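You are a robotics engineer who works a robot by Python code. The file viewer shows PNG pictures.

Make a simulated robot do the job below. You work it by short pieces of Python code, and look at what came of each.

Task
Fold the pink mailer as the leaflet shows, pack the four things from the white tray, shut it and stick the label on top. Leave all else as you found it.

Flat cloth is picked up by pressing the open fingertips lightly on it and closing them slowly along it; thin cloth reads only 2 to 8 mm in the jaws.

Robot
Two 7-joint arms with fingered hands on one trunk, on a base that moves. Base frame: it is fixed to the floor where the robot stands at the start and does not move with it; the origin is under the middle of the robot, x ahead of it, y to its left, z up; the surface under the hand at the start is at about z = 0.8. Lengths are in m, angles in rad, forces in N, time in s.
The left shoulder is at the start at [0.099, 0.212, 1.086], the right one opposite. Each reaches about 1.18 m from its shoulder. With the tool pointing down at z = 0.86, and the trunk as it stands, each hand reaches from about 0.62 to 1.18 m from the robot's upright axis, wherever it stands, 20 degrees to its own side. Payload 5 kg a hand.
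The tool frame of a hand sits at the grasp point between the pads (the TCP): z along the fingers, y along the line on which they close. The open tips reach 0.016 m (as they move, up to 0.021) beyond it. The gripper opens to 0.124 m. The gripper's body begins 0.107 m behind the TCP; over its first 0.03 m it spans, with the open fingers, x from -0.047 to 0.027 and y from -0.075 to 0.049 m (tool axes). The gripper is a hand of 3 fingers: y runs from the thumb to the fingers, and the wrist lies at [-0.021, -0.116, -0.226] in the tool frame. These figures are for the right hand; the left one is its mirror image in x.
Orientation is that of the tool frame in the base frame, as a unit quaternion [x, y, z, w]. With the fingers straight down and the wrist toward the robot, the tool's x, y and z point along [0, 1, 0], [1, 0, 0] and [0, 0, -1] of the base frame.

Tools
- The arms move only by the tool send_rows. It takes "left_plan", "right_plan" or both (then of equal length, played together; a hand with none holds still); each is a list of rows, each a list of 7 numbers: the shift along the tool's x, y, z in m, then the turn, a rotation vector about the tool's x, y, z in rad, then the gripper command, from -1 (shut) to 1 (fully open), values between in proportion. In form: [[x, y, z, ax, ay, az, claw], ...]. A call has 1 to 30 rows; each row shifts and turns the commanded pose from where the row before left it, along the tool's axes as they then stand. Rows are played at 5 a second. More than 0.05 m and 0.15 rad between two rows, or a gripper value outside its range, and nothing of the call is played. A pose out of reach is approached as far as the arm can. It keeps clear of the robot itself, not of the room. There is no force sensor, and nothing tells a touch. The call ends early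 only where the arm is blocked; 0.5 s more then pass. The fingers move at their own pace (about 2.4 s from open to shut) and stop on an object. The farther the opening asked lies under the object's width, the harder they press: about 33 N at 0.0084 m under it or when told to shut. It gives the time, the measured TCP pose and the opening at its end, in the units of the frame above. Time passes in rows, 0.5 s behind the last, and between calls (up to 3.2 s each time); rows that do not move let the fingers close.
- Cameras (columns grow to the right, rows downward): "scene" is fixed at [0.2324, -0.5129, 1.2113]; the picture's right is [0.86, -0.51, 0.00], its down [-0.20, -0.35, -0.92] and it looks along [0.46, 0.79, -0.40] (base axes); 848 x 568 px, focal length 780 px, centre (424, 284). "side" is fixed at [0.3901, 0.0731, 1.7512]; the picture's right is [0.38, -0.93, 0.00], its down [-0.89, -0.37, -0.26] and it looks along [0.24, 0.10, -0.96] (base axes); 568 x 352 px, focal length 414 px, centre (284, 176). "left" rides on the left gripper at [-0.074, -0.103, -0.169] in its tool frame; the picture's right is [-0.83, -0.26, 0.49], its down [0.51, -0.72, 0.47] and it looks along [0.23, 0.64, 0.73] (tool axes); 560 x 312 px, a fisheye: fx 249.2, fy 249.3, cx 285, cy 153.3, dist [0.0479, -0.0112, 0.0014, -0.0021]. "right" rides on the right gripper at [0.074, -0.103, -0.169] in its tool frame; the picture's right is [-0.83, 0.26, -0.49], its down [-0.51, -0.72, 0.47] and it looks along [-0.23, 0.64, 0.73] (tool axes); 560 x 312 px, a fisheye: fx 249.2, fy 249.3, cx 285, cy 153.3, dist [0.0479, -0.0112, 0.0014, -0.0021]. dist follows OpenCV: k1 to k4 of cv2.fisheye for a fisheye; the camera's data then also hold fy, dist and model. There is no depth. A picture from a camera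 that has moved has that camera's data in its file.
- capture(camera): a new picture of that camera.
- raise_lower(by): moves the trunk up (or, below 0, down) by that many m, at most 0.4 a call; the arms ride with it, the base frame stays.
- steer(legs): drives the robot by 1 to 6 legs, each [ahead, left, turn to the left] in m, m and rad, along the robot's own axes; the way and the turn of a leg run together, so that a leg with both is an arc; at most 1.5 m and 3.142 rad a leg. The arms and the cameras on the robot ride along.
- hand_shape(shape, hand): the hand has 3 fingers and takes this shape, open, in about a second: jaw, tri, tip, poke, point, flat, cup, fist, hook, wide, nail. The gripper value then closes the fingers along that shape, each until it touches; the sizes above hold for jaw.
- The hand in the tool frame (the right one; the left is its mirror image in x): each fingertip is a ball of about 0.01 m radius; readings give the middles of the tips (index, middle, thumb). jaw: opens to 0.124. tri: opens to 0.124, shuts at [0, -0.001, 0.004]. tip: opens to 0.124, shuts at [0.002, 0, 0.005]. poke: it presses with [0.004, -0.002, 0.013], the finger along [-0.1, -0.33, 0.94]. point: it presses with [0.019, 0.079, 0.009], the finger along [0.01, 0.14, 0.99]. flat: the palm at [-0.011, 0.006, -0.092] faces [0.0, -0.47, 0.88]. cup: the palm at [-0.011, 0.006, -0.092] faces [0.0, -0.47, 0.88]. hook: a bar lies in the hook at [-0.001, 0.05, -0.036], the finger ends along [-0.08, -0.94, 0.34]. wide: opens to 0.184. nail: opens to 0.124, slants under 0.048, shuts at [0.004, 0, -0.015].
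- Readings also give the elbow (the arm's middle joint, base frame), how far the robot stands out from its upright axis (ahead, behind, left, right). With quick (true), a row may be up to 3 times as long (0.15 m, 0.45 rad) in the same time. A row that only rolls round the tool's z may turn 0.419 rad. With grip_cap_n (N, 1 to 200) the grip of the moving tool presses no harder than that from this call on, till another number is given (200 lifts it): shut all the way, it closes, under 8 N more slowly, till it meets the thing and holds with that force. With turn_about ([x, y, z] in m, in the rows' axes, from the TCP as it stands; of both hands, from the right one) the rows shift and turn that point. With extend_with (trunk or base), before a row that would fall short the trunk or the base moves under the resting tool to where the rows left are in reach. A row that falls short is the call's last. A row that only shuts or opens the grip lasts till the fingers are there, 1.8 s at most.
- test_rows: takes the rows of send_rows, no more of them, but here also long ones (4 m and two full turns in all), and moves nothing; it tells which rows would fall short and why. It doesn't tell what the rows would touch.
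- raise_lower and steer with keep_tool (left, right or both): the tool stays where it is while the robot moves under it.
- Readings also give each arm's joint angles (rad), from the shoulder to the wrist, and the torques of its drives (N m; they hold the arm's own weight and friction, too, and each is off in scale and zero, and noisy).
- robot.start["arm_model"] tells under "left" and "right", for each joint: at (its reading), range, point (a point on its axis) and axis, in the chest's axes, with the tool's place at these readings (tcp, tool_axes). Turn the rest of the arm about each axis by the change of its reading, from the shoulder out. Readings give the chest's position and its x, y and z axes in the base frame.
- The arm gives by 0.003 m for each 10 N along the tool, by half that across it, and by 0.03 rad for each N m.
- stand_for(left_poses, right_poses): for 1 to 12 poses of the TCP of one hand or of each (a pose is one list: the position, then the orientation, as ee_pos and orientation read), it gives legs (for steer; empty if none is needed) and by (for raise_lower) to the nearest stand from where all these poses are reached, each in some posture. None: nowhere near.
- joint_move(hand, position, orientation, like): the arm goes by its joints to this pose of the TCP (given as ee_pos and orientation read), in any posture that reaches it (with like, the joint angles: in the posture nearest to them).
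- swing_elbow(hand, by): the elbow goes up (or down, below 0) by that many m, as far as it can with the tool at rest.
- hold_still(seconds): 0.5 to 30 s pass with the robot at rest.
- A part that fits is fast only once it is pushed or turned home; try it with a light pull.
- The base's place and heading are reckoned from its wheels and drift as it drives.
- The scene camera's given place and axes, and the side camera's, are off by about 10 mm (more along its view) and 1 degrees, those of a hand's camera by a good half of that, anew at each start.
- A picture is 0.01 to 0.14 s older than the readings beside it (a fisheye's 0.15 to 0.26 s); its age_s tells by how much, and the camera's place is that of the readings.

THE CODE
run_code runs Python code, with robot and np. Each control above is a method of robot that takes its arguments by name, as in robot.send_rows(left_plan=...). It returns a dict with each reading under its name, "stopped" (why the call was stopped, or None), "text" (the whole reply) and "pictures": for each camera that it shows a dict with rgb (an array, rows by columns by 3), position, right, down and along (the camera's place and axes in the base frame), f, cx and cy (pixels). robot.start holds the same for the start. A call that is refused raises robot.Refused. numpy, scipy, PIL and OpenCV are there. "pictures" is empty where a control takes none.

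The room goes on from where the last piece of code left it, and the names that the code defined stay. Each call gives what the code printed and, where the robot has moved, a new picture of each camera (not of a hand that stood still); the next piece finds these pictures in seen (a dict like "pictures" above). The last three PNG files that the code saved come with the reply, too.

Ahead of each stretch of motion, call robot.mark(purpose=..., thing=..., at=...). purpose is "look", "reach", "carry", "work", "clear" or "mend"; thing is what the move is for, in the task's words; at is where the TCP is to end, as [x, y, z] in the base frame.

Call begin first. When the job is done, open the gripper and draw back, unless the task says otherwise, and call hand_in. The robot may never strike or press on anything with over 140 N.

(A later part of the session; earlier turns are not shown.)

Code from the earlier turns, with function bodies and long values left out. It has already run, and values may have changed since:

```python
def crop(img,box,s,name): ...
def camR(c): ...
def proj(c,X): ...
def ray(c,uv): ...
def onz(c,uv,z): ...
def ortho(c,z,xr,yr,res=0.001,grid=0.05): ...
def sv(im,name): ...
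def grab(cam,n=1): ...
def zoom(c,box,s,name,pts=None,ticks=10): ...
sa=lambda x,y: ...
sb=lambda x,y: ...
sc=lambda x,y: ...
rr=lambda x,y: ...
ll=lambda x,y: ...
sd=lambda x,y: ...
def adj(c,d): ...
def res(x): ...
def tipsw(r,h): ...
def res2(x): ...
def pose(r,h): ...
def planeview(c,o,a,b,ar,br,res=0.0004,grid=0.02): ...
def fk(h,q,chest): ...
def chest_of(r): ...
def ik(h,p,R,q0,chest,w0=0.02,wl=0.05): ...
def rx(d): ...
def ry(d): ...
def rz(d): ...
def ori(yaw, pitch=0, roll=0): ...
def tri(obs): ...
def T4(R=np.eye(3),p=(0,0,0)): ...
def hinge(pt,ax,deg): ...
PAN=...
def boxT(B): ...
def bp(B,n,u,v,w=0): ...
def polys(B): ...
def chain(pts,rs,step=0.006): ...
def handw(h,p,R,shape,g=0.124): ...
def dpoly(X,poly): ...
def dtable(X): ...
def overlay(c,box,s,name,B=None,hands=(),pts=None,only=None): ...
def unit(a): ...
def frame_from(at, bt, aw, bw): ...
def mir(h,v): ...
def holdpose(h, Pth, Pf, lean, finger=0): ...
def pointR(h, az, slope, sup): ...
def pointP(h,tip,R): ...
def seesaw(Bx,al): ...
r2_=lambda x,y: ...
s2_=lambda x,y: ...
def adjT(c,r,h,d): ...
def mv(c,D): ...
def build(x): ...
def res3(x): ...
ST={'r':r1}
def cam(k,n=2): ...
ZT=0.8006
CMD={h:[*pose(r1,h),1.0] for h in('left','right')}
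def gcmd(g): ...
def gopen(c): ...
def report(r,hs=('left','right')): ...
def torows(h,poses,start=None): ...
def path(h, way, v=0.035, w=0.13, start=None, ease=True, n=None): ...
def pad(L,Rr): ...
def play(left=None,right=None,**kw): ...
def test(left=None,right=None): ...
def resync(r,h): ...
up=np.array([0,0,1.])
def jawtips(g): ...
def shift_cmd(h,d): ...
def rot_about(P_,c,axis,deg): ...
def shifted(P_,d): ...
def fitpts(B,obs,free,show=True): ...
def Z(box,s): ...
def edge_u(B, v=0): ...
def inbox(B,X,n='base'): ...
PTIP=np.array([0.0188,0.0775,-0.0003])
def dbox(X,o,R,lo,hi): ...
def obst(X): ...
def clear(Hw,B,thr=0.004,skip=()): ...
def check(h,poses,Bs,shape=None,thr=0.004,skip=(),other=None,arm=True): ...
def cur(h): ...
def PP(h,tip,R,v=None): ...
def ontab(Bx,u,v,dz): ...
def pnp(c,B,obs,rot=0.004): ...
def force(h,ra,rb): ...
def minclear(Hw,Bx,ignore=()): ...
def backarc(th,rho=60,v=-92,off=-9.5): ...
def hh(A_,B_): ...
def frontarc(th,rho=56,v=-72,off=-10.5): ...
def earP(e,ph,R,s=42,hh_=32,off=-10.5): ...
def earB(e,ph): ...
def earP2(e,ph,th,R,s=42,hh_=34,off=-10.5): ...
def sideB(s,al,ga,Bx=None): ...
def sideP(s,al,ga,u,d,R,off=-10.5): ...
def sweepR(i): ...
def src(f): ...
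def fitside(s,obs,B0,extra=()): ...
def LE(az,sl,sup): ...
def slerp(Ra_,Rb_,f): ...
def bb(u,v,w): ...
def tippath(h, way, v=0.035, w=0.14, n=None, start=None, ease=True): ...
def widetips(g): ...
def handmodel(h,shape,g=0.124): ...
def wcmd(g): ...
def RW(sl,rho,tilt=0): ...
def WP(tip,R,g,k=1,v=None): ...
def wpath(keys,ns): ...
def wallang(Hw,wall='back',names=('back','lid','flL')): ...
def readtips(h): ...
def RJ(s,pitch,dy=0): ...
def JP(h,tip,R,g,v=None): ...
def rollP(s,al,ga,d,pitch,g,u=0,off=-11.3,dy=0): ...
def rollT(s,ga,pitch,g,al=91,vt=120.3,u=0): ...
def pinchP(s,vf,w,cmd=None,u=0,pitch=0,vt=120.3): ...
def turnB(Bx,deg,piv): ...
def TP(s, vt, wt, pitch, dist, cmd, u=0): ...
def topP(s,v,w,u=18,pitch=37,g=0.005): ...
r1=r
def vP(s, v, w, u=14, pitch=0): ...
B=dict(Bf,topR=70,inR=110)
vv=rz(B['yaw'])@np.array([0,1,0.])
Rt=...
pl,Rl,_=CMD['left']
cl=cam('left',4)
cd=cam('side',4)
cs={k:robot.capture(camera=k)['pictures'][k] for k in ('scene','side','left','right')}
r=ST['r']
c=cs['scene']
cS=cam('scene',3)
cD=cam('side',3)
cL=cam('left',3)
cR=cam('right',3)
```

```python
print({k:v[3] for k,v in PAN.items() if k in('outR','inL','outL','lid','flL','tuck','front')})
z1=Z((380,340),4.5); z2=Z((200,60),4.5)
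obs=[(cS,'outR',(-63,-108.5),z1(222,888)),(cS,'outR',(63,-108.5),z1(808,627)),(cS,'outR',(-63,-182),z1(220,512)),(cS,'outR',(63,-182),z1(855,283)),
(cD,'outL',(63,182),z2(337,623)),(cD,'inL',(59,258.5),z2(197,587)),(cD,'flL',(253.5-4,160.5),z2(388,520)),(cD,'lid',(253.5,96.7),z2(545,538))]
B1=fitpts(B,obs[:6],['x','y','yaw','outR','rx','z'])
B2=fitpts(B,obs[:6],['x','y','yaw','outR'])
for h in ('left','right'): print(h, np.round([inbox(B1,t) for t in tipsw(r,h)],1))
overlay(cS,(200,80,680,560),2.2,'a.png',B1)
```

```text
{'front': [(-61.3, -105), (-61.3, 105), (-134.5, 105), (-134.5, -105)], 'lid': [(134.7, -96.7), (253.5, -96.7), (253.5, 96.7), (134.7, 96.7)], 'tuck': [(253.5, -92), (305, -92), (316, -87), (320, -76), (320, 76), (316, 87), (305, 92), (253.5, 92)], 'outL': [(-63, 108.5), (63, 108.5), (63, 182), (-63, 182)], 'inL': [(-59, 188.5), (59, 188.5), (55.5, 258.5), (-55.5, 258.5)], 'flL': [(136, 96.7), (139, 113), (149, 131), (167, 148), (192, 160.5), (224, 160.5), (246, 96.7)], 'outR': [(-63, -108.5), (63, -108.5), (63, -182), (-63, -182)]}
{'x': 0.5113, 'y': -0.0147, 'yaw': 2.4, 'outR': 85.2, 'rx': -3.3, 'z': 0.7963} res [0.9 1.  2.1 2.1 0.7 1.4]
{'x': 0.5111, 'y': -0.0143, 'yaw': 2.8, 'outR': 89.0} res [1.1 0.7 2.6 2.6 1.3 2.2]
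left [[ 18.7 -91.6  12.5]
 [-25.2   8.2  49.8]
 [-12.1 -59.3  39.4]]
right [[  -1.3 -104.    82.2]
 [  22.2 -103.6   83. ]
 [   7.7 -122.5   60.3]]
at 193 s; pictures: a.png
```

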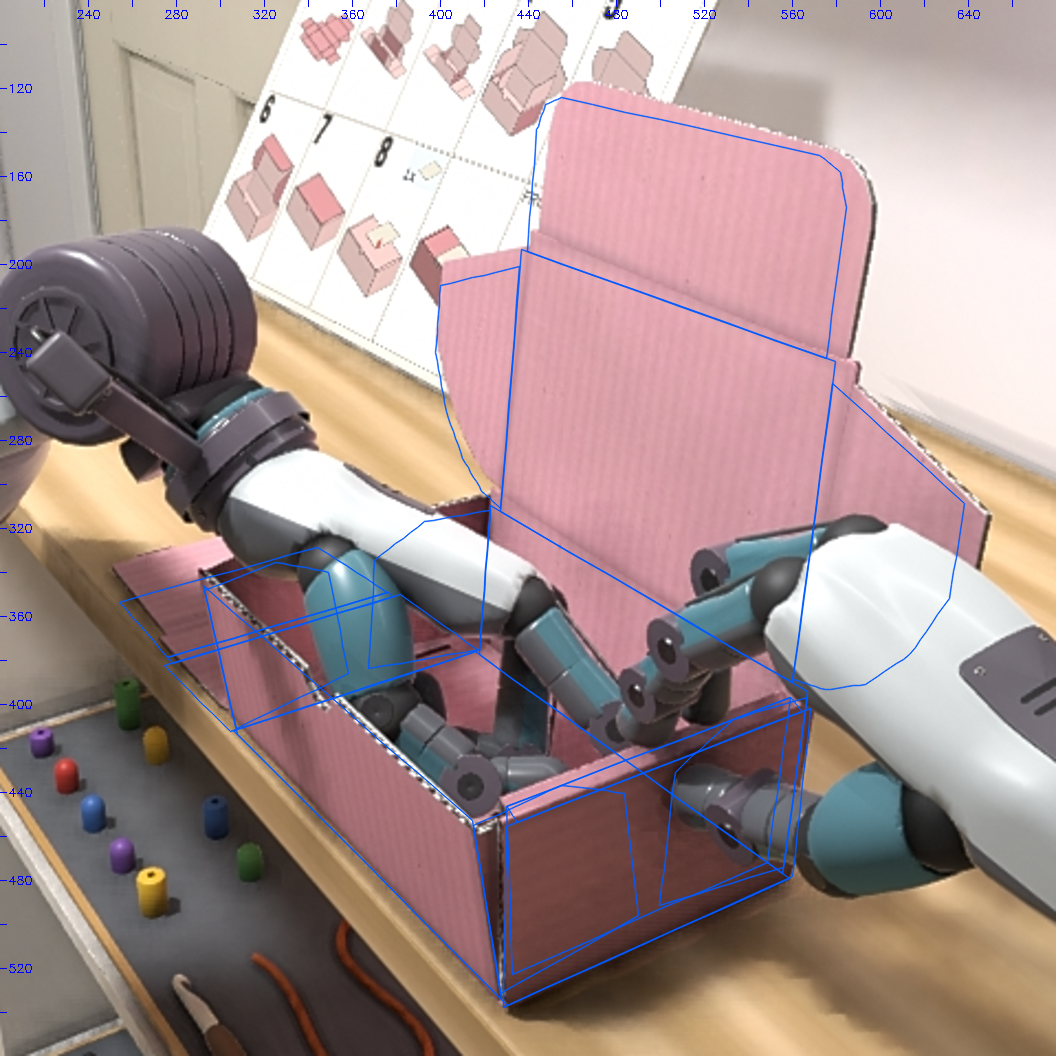

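```python
z3=Z((200,80),2.2)
obs2=obs[:6]+[(cS,'lid',(253.5,-96.7),z3(858,362)),(cS,'lid',(253.5,96.7),z3(532,232)),(cS,'flR',(224,-160.5),z3(990,515)),(cS,'flL',(224,160.5),z3(443,262)),(cD,'flL',(224,160.5),z2(388,520)),(cD,'lid',(253.5,96.7),z2(545,538)),(cS,'front',(-134.5,105),z3(200,571)),(cS,'front',(-134.5,-105),z3(478,828)),(cS,'inL',(-55.5,258.5),z3(113,566))]
for rx_ in (0,-0.8,-1.6,-2.4):
    B1=fitpts(dict(B,rx=rx_,z=ZT+0.001-0.1085*np.sin(np.radians(rx_))),obs2,['x','y','yaw','outR','back','front','lid'])
    print(rx_,[np.round([inbox(B1,t) for t in tipsw(r,h)],1).tolist() for h in ('left','right')])
```

```text
{'x': 0.5111, 'y': -0.0142, 'yaw': 3.1, 'outR': 89.1, 'back': 82.6, 'front': 82.3, 'lid': 0.1} res [1.1 1.3 2.8 2.9 1.1 1.9 3.2 1.1 3.  1.7 1.2 2.5 1.9 0.9 1.5]
0 [[[17.9, -91.5, 12.3], [-24.9, 10.8, 44.0], [-12.6, -57.4, 37.4]], [[-2.2, -99.7, 82.7], [21.3, -99.5, 83.4], [6.6, -119.5, 61.9]]]
{'x': 0.5093, 'y': -0.0175, 'yaw': 2.7, 'outR': 88.2, 'back': 83.7, 'front': 83.0, 'lid': -2.0} res [1.4 1.5 2.1 2.3 1.  1.3 0.7 0.8 1.6 1.5 0.6 1.9 1.1 1.  3.5]
-0.8 [[[20.4, -88.2, 9.6], [-23.1, 13.3, 42.6], [-10.3, -54.7, 35.1]], [[0.4, -97.6, 79.8], [23.9, -97.2, 80.6], [9.3, -117.0, 58.7]]]
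{'x': 0.5077, 'y': -0.0206, 'yaw': 2.4, 'outR': 87.2, 'back': 88.6, 'front': 83.6, 'lid': -10.9} res [1.8 2.2 1.4 2.3 2.4 2.2 1.2 1.3 3.8 2.2 0.9 1.5 0.4 2.9 6.3]
-1.6 [[[22.7, -85.2, 6.9], [-21.4, 15.6, 41.4], [-8.2, -52.2, 32.9]], [[2.7, -95.6, 77.0], [26.2, -95.2, 77.8], [11.7, -114.7, 55.7]]]
{'x': 0.5061, 'y': -0.0234, 'yaw': 2.1, 'outR': 86.0, 'back': 92.2, 'front': 84.1, 'lid': -17.5} res [2.4 2.9 0.9 2.9 3.8 3.6 2.4 2.9 6.  4.4 1.7 1.1 0.5 5.  9.1]
-2.4 [[[24.8, -82.4, 4.4], [-19.7, 17.7, 40.2], [-6.3, -49.9, 30.8]], [[4.8, -93.9, 74.3], [28.3, -93.3, 75.0], [14.0, -112.6, 52.7]]]
at 193 s; pictures: none, as the robot has not moved
```

```python
Bold=dict(B)
B=fitpts(dict(B,rx=-0.4,z=ZT+0.0018),obs2,['x','y','yaw','outR','back','front'])
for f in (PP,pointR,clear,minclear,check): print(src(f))
r=ST['r']; r0=r
tipL=np.array(r['left_fingertips'])[0]
print('cmd tip',inbox(B,CMD['left'][0]+CMD['left'][1]@tipL),'meas',inbox(B,tipsw(r,'left')[0]))
tR=jawtips(0.005)
print('cmd R',[np.round(inbox(B,CMD['right'][0]+CMD['right'][1]@t),1) for t in tR],'meas',np.round(inbox(B,tipsw(r,'right')),1))
print(r['left_fingertips'],r['right_fingertips'])
p,R=pose(r,'left')
for dz in (0,-0.003,-0.006):
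    print(dz); check('left',[(p+np.array([0,0,dz]),R,1.0)],B,'point',thr=8)
```

```text
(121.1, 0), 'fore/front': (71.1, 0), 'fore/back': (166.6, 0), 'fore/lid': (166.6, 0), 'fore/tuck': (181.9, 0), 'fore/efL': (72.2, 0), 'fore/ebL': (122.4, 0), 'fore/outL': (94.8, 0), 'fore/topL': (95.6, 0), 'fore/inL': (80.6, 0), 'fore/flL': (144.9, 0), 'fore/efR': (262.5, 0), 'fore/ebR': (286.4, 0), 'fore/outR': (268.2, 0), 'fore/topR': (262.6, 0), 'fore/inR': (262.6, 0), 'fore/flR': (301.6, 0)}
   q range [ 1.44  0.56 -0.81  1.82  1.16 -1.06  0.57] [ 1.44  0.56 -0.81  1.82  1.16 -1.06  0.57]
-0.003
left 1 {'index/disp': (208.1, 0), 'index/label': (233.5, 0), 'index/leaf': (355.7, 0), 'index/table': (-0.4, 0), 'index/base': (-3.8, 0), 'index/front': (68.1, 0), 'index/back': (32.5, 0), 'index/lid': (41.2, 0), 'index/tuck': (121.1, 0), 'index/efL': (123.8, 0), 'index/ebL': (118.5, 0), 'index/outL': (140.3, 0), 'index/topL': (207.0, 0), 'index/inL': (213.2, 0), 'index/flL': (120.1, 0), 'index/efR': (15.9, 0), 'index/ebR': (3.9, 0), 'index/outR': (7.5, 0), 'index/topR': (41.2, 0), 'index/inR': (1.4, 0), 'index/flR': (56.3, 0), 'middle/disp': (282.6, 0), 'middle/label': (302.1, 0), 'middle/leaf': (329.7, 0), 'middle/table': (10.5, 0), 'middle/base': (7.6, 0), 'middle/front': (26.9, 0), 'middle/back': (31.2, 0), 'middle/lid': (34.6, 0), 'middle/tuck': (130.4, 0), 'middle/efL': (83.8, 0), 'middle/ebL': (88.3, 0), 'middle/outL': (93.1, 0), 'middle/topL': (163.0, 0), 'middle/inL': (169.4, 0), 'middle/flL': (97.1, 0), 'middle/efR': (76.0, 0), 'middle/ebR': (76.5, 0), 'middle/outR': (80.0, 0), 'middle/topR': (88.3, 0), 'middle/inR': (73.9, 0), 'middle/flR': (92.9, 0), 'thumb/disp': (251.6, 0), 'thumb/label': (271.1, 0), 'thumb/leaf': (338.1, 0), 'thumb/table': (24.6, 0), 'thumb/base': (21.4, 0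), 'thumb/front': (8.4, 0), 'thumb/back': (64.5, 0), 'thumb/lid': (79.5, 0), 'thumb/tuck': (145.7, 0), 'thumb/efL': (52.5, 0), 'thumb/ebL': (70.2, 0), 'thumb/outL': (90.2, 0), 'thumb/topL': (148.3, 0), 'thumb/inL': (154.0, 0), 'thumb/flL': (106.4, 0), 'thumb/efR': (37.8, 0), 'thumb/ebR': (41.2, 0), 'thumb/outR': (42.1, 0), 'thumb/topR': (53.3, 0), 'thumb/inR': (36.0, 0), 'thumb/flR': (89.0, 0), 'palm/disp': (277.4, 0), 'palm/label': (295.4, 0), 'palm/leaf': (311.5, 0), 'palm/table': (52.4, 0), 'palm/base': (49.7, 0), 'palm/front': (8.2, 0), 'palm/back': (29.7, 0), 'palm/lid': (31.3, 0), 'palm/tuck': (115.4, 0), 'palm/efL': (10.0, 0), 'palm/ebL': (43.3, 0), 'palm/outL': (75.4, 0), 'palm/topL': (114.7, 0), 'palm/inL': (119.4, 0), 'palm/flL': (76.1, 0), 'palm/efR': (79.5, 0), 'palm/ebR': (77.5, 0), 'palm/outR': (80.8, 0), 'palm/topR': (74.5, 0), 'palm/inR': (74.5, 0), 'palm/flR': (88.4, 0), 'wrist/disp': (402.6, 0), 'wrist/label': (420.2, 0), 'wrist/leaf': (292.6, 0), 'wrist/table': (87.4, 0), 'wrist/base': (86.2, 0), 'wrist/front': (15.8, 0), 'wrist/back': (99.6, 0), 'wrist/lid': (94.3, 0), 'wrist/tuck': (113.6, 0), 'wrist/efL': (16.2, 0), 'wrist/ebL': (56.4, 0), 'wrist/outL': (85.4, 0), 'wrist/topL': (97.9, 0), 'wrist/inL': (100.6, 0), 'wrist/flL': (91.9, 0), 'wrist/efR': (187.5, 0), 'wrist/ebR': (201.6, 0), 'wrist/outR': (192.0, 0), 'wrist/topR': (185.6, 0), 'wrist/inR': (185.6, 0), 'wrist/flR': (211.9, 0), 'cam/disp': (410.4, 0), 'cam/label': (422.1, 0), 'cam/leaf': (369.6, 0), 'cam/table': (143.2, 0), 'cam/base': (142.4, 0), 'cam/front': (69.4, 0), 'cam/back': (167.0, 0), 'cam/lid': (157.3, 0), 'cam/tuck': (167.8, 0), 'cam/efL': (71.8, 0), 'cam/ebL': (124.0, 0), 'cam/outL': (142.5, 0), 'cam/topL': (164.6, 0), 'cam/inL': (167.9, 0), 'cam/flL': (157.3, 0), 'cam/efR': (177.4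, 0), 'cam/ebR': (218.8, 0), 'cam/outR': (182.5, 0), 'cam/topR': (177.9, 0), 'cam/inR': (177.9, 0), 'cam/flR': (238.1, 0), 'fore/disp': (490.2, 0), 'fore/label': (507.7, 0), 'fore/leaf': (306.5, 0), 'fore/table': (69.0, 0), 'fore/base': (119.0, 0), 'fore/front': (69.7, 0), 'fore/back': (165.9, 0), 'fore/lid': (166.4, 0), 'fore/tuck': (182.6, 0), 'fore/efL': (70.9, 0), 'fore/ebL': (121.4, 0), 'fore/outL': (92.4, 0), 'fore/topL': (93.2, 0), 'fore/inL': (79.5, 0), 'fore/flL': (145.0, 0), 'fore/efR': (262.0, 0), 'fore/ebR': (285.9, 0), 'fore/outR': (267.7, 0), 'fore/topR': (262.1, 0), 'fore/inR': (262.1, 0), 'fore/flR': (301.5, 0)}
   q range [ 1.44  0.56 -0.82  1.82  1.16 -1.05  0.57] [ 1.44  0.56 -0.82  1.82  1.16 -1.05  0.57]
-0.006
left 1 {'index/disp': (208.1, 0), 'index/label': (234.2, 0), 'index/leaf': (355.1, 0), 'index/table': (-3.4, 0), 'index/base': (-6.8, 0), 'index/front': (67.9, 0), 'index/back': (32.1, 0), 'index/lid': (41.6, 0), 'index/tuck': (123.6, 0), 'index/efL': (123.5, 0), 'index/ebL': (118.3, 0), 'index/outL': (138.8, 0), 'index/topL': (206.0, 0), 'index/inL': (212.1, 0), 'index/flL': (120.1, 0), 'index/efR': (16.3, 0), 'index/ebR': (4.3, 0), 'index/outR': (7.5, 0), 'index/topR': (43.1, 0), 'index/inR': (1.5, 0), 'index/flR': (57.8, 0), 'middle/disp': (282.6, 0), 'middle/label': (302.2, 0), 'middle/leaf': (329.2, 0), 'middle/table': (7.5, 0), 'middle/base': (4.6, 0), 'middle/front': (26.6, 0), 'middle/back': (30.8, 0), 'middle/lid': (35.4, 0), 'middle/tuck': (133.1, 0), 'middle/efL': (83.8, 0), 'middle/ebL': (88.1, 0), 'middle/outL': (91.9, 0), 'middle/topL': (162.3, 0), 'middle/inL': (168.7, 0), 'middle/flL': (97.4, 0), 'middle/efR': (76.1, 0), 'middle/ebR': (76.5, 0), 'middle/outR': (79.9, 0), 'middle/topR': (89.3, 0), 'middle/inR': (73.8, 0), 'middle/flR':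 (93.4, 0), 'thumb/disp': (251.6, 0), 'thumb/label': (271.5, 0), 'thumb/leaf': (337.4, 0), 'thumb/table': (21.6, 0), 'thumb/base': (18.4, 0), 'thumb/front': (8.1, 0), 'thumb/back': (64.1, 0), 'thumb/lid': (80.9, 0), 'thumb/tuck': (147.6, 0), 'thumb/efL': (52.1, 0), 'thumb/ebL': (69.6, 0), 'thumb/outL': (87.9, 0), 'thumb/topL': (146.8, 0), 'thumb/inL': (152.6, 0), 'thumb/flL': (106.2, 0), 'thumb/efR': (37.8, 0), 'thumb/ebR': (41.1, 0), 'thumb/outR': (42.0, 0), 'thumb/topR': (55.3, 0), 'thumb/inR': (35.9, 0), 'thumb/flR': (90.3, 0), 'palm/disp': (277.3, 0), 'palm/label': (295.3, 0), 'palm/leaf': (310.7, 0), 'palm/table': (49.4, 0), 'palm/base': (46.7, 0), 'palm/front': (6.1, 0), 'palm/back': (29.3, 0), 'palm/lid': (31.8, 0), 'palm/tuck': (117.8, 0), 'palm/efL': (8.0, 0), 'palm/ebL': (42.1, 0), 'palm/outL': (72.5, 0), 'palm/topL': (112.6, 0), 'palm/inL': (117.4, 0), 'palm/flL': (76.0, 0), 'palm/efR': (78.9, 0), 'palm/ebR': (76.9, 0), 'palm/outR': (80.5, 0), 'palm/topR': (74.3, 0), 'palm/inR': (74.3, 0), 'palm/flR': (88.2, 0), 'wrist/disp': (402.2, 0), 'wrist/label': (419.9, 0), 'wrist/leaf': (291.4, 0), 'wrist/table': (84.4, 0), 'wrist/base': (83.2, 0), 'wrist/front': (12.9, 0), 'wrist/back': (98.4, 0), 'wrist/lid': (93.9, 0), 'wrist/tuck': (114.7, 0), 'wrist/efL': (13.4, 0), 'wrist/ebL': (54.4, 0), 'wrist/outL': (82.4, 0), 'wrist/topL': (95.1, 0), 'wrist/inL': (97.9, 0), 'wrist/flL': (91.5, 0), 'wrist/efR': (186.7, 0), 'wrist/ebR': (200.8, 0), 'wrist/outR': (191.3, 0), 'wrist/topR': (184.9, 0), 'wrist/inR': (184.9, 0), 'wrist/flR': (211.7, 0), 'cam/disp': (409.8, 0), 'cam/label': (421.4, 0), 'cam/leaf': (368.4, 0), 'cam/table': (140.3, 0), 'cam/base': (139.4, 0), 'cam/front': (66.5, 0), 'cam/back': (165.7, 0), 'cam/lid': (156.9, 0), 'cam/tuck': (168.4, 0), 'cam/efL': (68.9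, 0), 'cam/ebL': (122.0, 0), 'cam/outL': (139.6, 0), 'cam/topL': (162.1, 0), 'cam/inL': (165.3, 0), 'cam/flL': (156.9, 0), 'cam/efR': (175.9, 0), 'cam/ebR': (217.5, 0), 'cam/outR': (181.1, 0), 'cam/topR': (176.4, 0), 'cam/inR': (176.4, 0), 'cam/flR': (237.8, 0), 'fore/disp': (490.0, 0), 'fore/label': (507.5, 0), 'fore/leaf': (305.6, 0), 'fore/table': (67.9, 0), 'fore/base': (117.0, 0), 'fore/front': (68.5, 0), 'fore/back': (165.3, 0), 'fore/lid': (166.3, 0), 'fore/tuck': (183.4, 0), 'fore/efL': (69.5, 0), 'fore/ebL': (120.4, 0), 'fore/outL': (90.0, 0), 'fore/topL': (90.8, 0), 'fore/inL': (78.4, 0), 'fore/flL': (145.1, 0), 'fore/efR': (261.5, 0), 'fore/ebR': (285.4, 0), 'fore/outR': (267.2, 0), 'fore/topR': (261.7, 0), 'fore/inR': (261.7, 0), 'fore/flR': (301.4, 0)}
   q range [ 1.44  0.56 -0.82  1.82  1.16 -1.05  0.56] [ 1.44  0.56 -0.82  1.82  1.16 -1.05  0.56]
at 193 s; pictures: none, as the robot has not moved
```

```python
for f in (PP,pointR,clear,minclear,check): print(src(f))
print('cmd tip',inbox(B,CMD['left'][0]+CMD['left'][1]@tipL),'meas',inbox(B,tipsw(r,'left')[0]))
print('cmd R',[np.round(inbox(B,CMD['right'][0]+CMD['right'][1]@t),1) for t in tR],'meas',np.round(inbox(B,tipsw(r,'right')),1))
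print(r['left_fingertips'],r['right_fingertips']); print(B)
```

```text
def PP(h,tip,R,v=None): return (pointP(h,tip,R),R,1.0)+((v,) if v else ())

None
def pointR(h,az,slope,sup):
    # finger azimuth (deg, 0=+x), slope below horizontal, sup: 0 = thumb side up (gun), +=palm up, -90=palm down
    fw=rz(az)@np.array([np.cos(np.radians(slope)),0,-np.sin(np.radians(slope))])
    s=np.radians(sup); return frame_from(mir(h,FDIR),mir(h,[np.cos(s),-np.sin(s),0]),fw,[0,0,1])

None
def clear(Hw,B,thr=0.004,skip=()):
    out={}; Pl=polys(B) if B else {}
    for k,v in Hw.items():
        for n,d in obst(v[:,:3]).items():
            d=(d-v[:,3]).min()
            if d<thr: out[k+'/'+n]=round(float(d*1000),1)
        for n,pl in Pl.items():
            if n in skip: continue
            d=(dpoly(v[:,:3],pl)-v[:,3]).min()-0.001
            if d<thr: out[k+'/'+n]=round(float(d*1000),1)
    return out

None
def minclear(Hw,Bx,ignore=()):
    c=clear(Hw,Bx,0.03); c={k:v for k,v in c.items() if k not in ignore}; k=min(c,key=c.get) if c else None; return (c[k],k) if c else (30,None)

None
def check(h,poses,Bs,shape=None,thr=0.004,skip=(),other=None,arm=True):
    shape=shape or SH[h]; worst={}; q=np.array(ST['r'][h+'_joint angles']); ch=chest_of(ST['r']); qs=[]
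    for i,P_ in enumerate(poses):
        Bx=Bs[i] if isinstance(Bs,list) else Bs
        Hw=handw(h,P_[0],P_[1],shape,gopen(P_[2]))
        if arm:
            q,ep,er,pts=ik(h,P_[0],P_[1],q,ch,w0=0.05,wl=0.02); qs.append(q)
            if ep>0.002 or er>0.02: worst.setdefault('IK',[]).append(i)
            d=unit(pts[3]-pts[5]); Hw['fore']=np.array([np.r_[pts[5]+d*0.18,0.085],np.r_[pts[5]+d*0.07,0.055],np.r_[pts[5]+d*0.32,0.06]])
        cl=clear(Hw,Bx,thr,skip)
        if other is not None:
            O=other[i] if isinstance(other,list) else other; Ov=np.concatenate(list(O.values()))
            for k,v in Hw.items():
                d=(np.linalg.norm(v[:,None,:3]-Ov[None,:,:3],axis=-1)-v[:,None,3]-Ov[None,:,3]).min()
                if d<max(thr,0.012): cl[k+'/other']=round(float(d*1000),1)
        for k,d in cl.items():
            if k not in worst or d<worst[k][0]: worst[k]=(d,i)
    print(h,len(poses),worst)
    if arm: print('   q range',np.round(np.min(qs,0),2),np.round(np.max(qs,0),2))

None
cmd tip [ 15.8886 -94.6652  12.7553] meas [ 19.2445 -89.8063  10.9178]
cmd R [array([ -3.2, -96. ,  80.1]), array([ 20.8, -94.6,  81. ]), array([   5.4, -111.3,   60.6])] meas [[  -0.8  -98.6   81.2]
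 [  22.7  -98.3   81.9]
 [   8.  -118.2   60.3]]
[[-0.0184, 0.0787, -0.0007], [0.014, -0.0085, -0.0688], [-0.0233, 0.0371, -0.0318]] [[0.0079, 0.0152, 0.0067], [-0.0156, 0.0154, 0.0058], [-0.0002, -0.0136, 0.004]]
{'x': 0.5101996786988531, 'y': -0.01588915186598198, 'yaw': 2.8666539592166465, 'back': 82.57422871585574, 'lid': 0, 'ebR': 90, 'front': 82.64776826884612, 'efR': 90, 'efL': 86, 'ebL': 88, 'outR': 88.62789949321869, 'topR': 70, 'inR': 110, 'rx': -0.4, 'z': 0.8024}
at 193 s; pictures: none, as the robot has not moved
```

```python
def balls(r,h,rad=0.01): return {'t':np.repeat(np.c_[tipsw(r,h),np.full(3,rad)],2,axis=0)}
overlay(cS,(460,360,580,470),8,'a.png',B,hands=[balls(r,'right')],only=['outR','topR'])
overlay(cL,(240,35,340,135),9,'b.png',B,hands=[balls(r,'right'),balls(r,'left')],only=['outR','topR','inR'])
overlay(cR,(220,150,340,250),8,'c.png',B,hands=[balls(r,'right')],only=['outR','topR'])
```

```text
at 193 s; pictures: a.png, b.png, c.png
```

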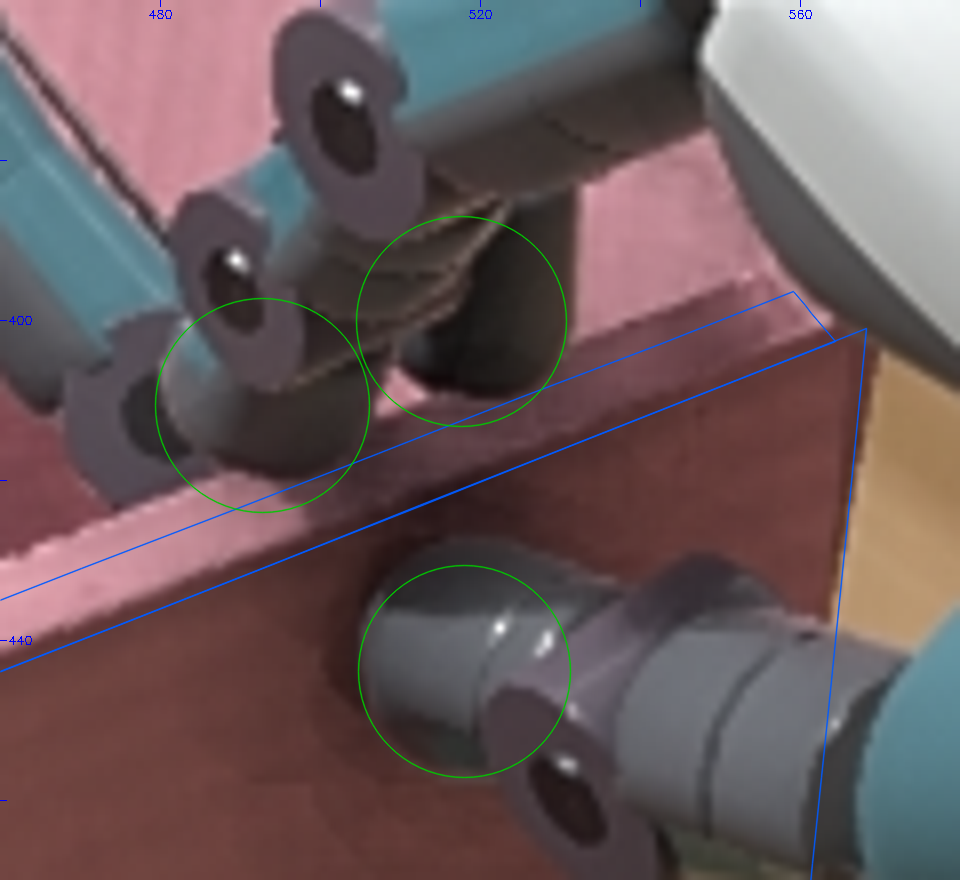

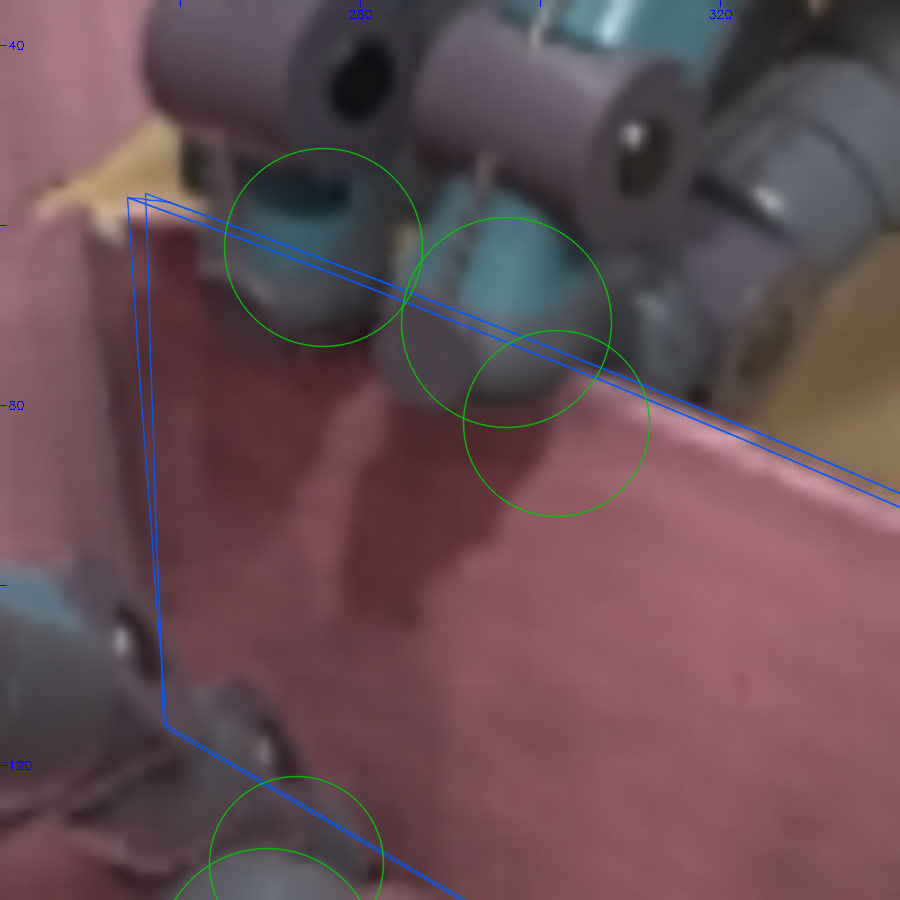

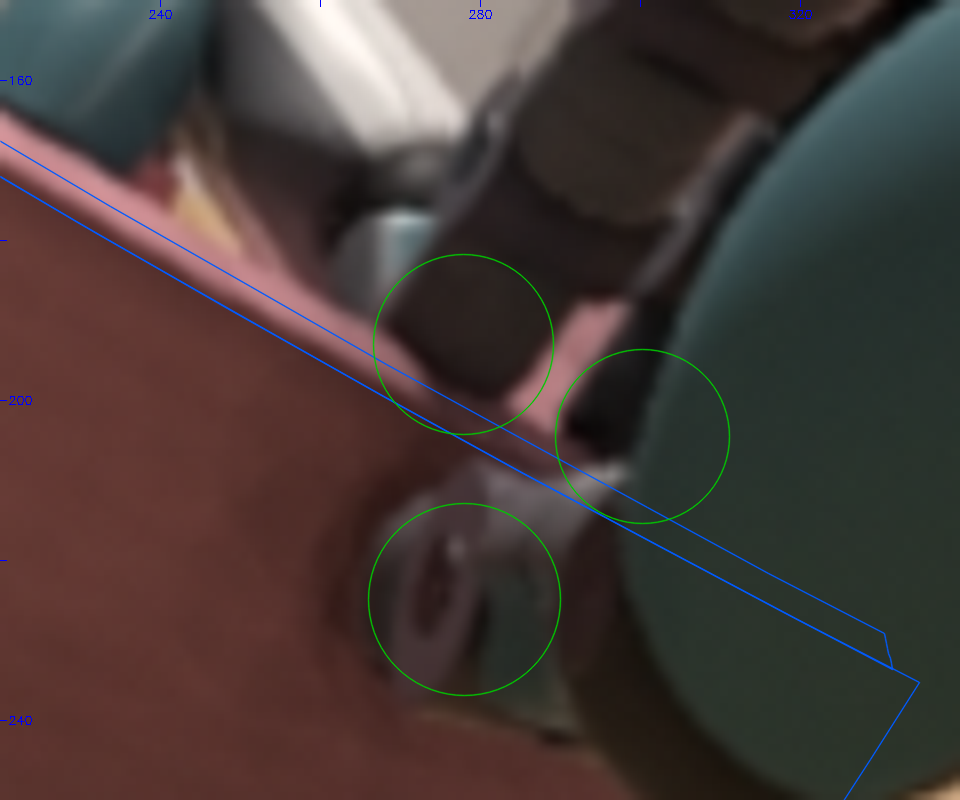

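```python
r=ST['r']
HL=handw('left',*pose(r,'left'),'point',0.124)
for u_,pt in ((10,22),(5,22),(10,28)):
    Rp=path('right',[topP('R',102,85,u=u_,pitch=44),topP('R',104.5,87,u=u_,pitch=pt),topP('R',104.5,80,u=u_,pitch=pt)],v=0.01)
    check('right',Rp,B,'jaw',thr=0.006,other=HL,skip=('topR','inR','outR','efR','ebR'))
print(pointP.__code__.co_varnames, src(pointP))
```

```text
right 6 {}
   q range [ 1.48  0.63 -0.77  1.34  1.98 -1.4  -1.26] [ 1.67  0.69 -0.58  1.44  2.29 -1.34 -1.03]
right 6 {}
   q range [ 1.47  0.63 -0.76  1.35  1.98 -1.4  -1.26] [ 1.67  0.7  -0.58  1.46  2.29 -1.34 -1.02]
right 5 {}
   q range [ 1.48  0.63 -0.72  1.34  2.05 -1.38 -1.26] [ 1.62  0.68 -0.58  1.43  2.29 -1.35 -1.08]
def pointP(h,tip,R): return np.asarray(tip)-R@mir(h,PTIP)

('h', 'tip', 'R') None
at 193 s; pictures: none, as the robot has not moved
```

```python
ra=ST['r']
RK=CMD['left'][1]
tcmd=CMD['left'][0]+RK@mir('left',PTIP); print('cmd tip now',inbox(B,tcmd))
a=inbox(B,tcmd)
Lp=path('left',[PP('left',bb(a[0],a[1]-1.5,-2),RK)],n=3,ease=False)
Rp=[tuple(CMD['right'])]*3+path('right',[topP('R',103,85,u=10,pitch=44),topP('R',104.5,88,u=10,pitch=22)],v=0.01,w=0.11)
robot.mark(purpose='work',thing='right inner wall of the pink mailer',at=Rp[-1][0].tolist())
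r=play(left=Lp,right=Rp)
print('F left change',force('left',ra,r))
for h in ('left','right'): print(h, np.round(inbox(B,tipsw(r,h)),1).tolist())
cS=cam('scene',3); cL=cam('left',3); cR=cam('right',3)
overlay(cS,(380,340,620,560),4.5,'a.png',B,hands=[balls(r,'right')],only=['outR','topR'])
overlay(cL,(220,30,400,190),6,'b.png',B,hands=[balls(r,'right')],only=['outR','topR','inR'])
```

```text
cmd tip now [ 14.5906 -94.495   12.5406]
left p [ 0.4744 -0.0586  0.7881] err mm [3.6 1.2 4. ] deg [-1.3 -1.2 -0.1] w 0.0 q [ 1.44  0.56 -0.83  1.81  1.17 -1.02  0.54] tq [27.6, 5.79, 12.58, 6.7, -0.33, -0.73, -0.17]
right p [ 0.5215 -0.1329  0.8905] err mm [-0.6 -0.2 -0.5] deg [-0.1  0.1 -0. ] w 0.0049 q [ 1.7   0.7  -0.81  1.44  2.02 -1.38 -1.04] tq [60.41, 8.95, 17.76, 7.83, 1.24, 0.75, 0.04]
t 194.9 stopped None chest [-0.1934, 0.0009, 1.0963]
F left change [  7.4 -13.1   9.9]
left [[21.2, -97.2, 6.5], [-23.0, 8.4, 34.0], [-11.0, -59.2, 29.2]]
right [[-3.7, -105.9, 86.8], [20.2, -106.0, 88.3], [5.4, -129.2, 79.6]]
at 195 s; pictures: scene, right, left, side, a.png, b.png
```

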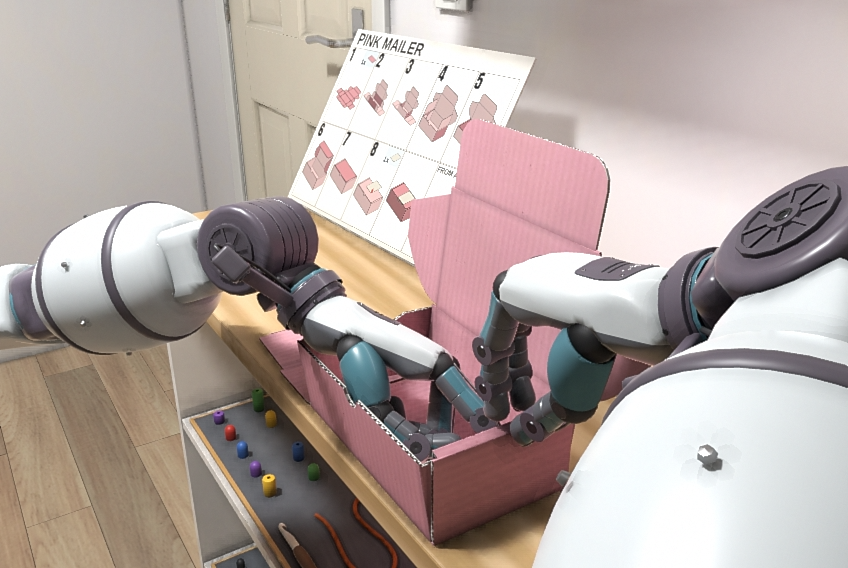

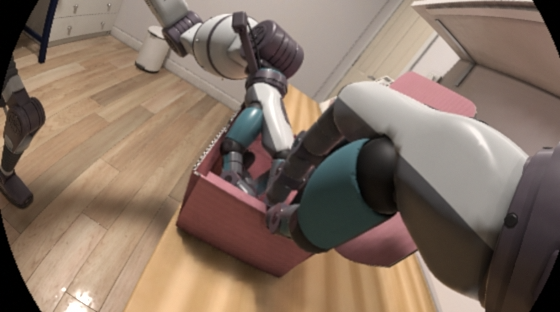

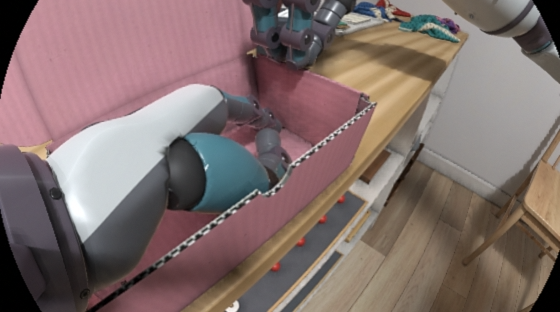

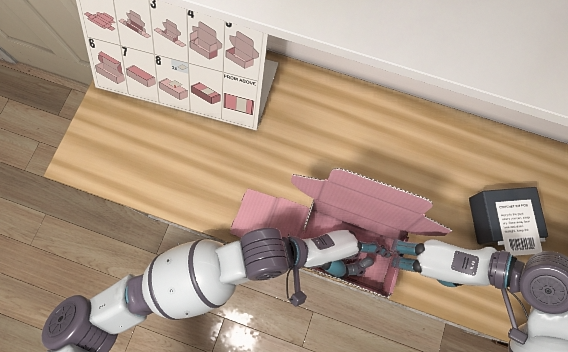

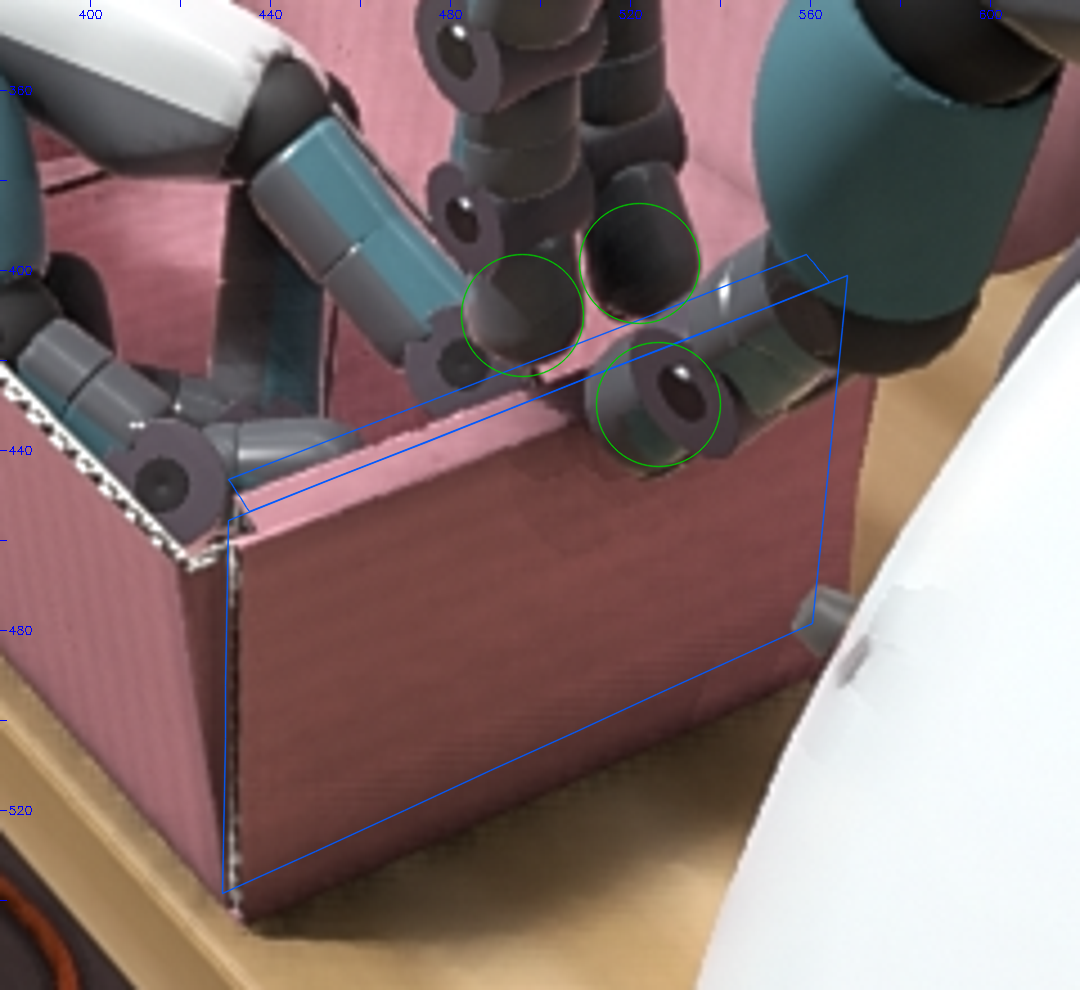

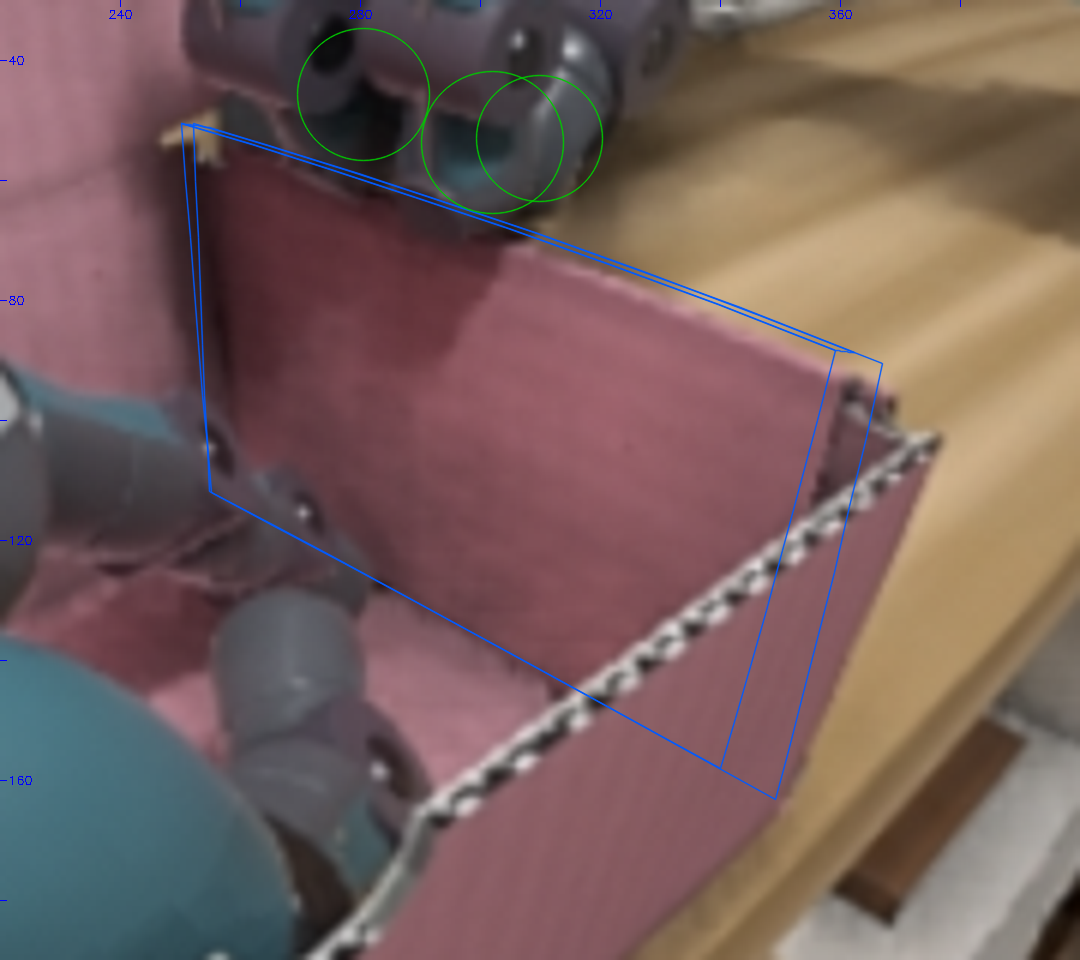

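```python
cD=cam('side',3); cL=cam('left',8)
zoom(cS,(200,80,680,560),2.2,'a.png')
zoom(cL,(255,105,345,165),12,'b.png')
zoom(cD,(220,150,470,320),4.4,'c.png')
```

```text
at 195 s; pictures: a.png, b.png, c.png
```

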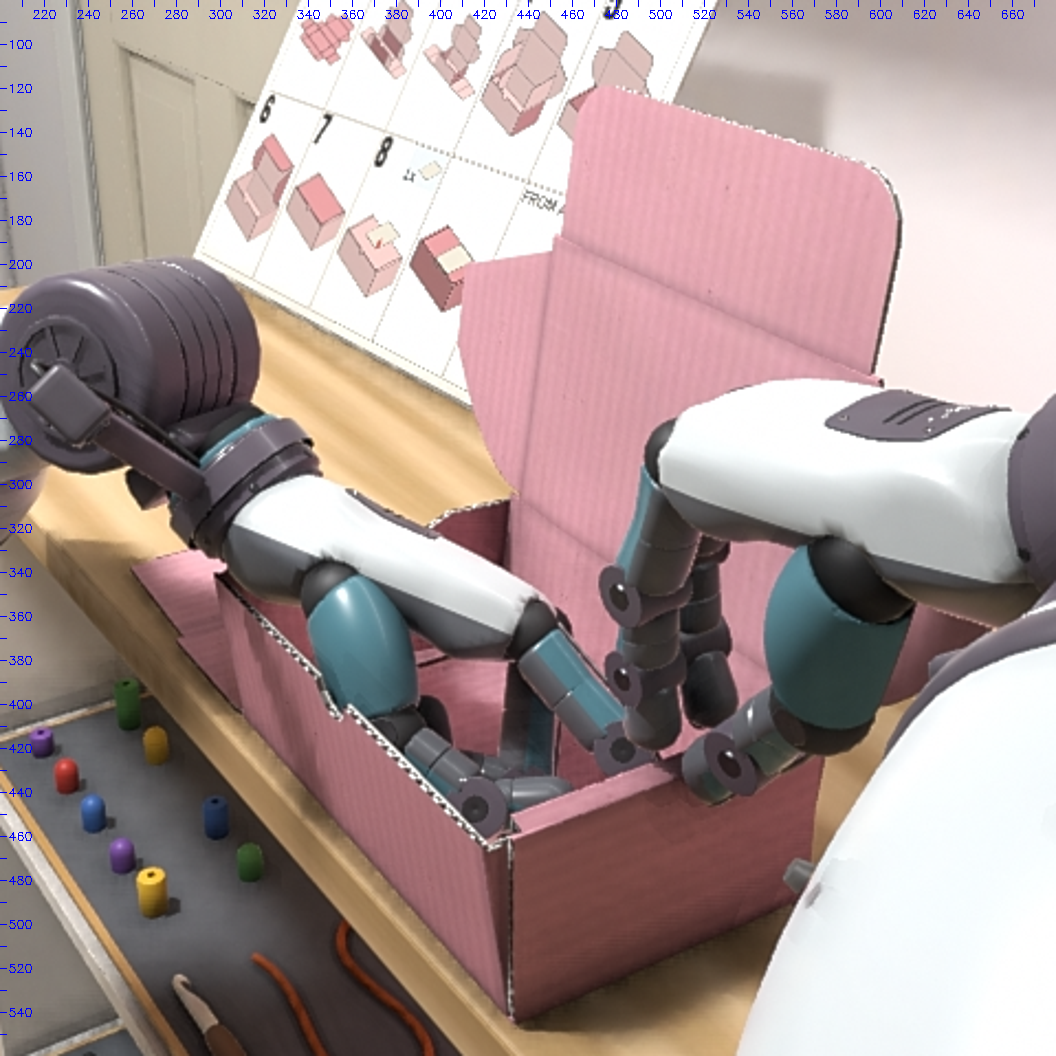

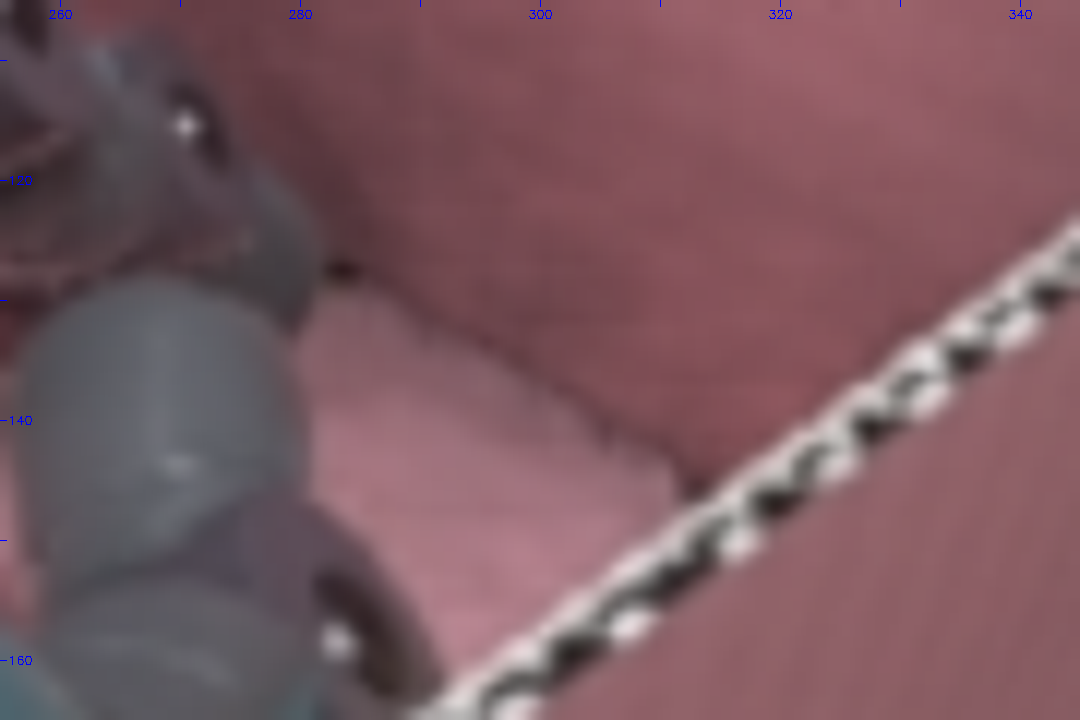

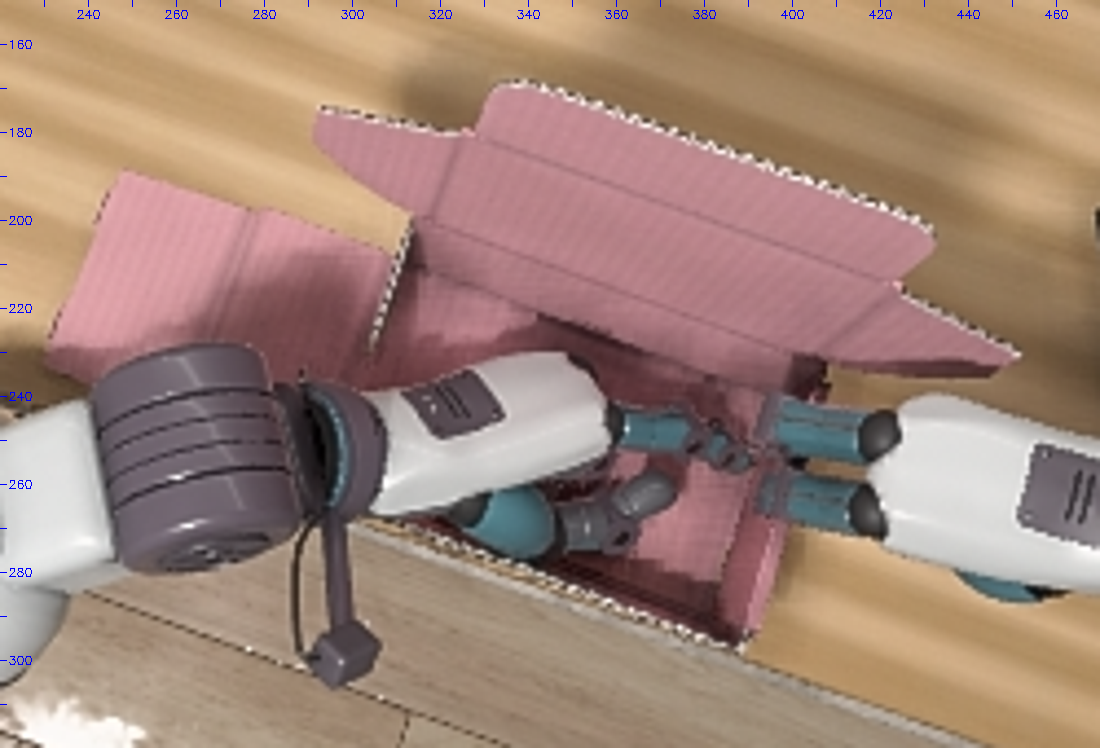

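```python
z4=Z((220,150),4.4)
obs3=[(cS,'outR',(-63,-108.5),z1(240,920)),(cS,'outR',(-63,-182),z1(237,548)),
(cD,'outL',(63,182),z4(268,208)),(cD,'inL',(55.5,258.5),z4(122,171)),(cS,'lid',(253.5,96.7),z3(555,237)),(cS,'flL',(224,160.5),z3(465,266)),(cD,'flL',(224,160.5),z4(320,106)),(cD,'flR',(224,-160.5),z4(1020,355)),(cD,'lid',(253.5,96.7),z4(475,130)),(cD,'lid',(253.5,-96.7),z4(900,285)),(cS,'front',(-134.5,-105),z1(192,568)),(cS,'inL',(-55.5,258.5),z3(132,567)),(cS,'lid',(253.5,-96.7),z3(882,382))]
Bp=dict(B)
B=fitpts(dict(B,rx=0,z=ZT+0.001),obs3,['x','y','yaw','outR','back','front'])
for h in ('left','right'): print(h, np.round(inbox(B,tipsw(r,h)),1).tolist())
overlay(cS,(380,340,620,560),4.5,'a.png',B,hands=[balls(r,'right')],only=['outR','topR'])
overlay(cL,(220,30,400,190),6,'b.png',B,hands=[balls(r,'right')],only=['outR','topR','inR'])
overlay(cR,(170,150,340,290),6,'c.png',B,hands=[balls(r,'right')],only=['outR','topR'])
print(minclear(handw('left',*pose(r,'left'),'point',0.124),B,ignore=('index/base','index/table','index/inR','index/ebR')), clear(handw('left',*pose(r,'left'),'point',0.124),B,0.008))
```

```text
{'x': 0.5123, 'y': -0.0244, 'yaw': 1.6, 'outR': 91.1, 'back': 82.7, 'front': 82.5} res [2.1 0.8 0.9 0.7 0.6 1.8 0.2 0.8 2.5 0.7 2.  1.8 0.5]
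left [[21.6, -88.1, 7.9], [-25.0, 16.7, 34.7], [-11.5, -50.6, 30.4]]
right [[-3.1, -96.8, 88.3], [20.8, -96.3, 89.9], [6.5, -119.9, 81.3]]
(0.3, 'palm/efL') {'index/table': -3.7, 'index/base': -5.7, 'index/inR': 5.2, 'middle/table': 5.3, 'middle/base': 3.3, 'thumb/front': 6.9, 'palm/front': 1.2, 'palm/efL': 0.3}
at 195 s; pictures: a.png, b.png, c.png
```

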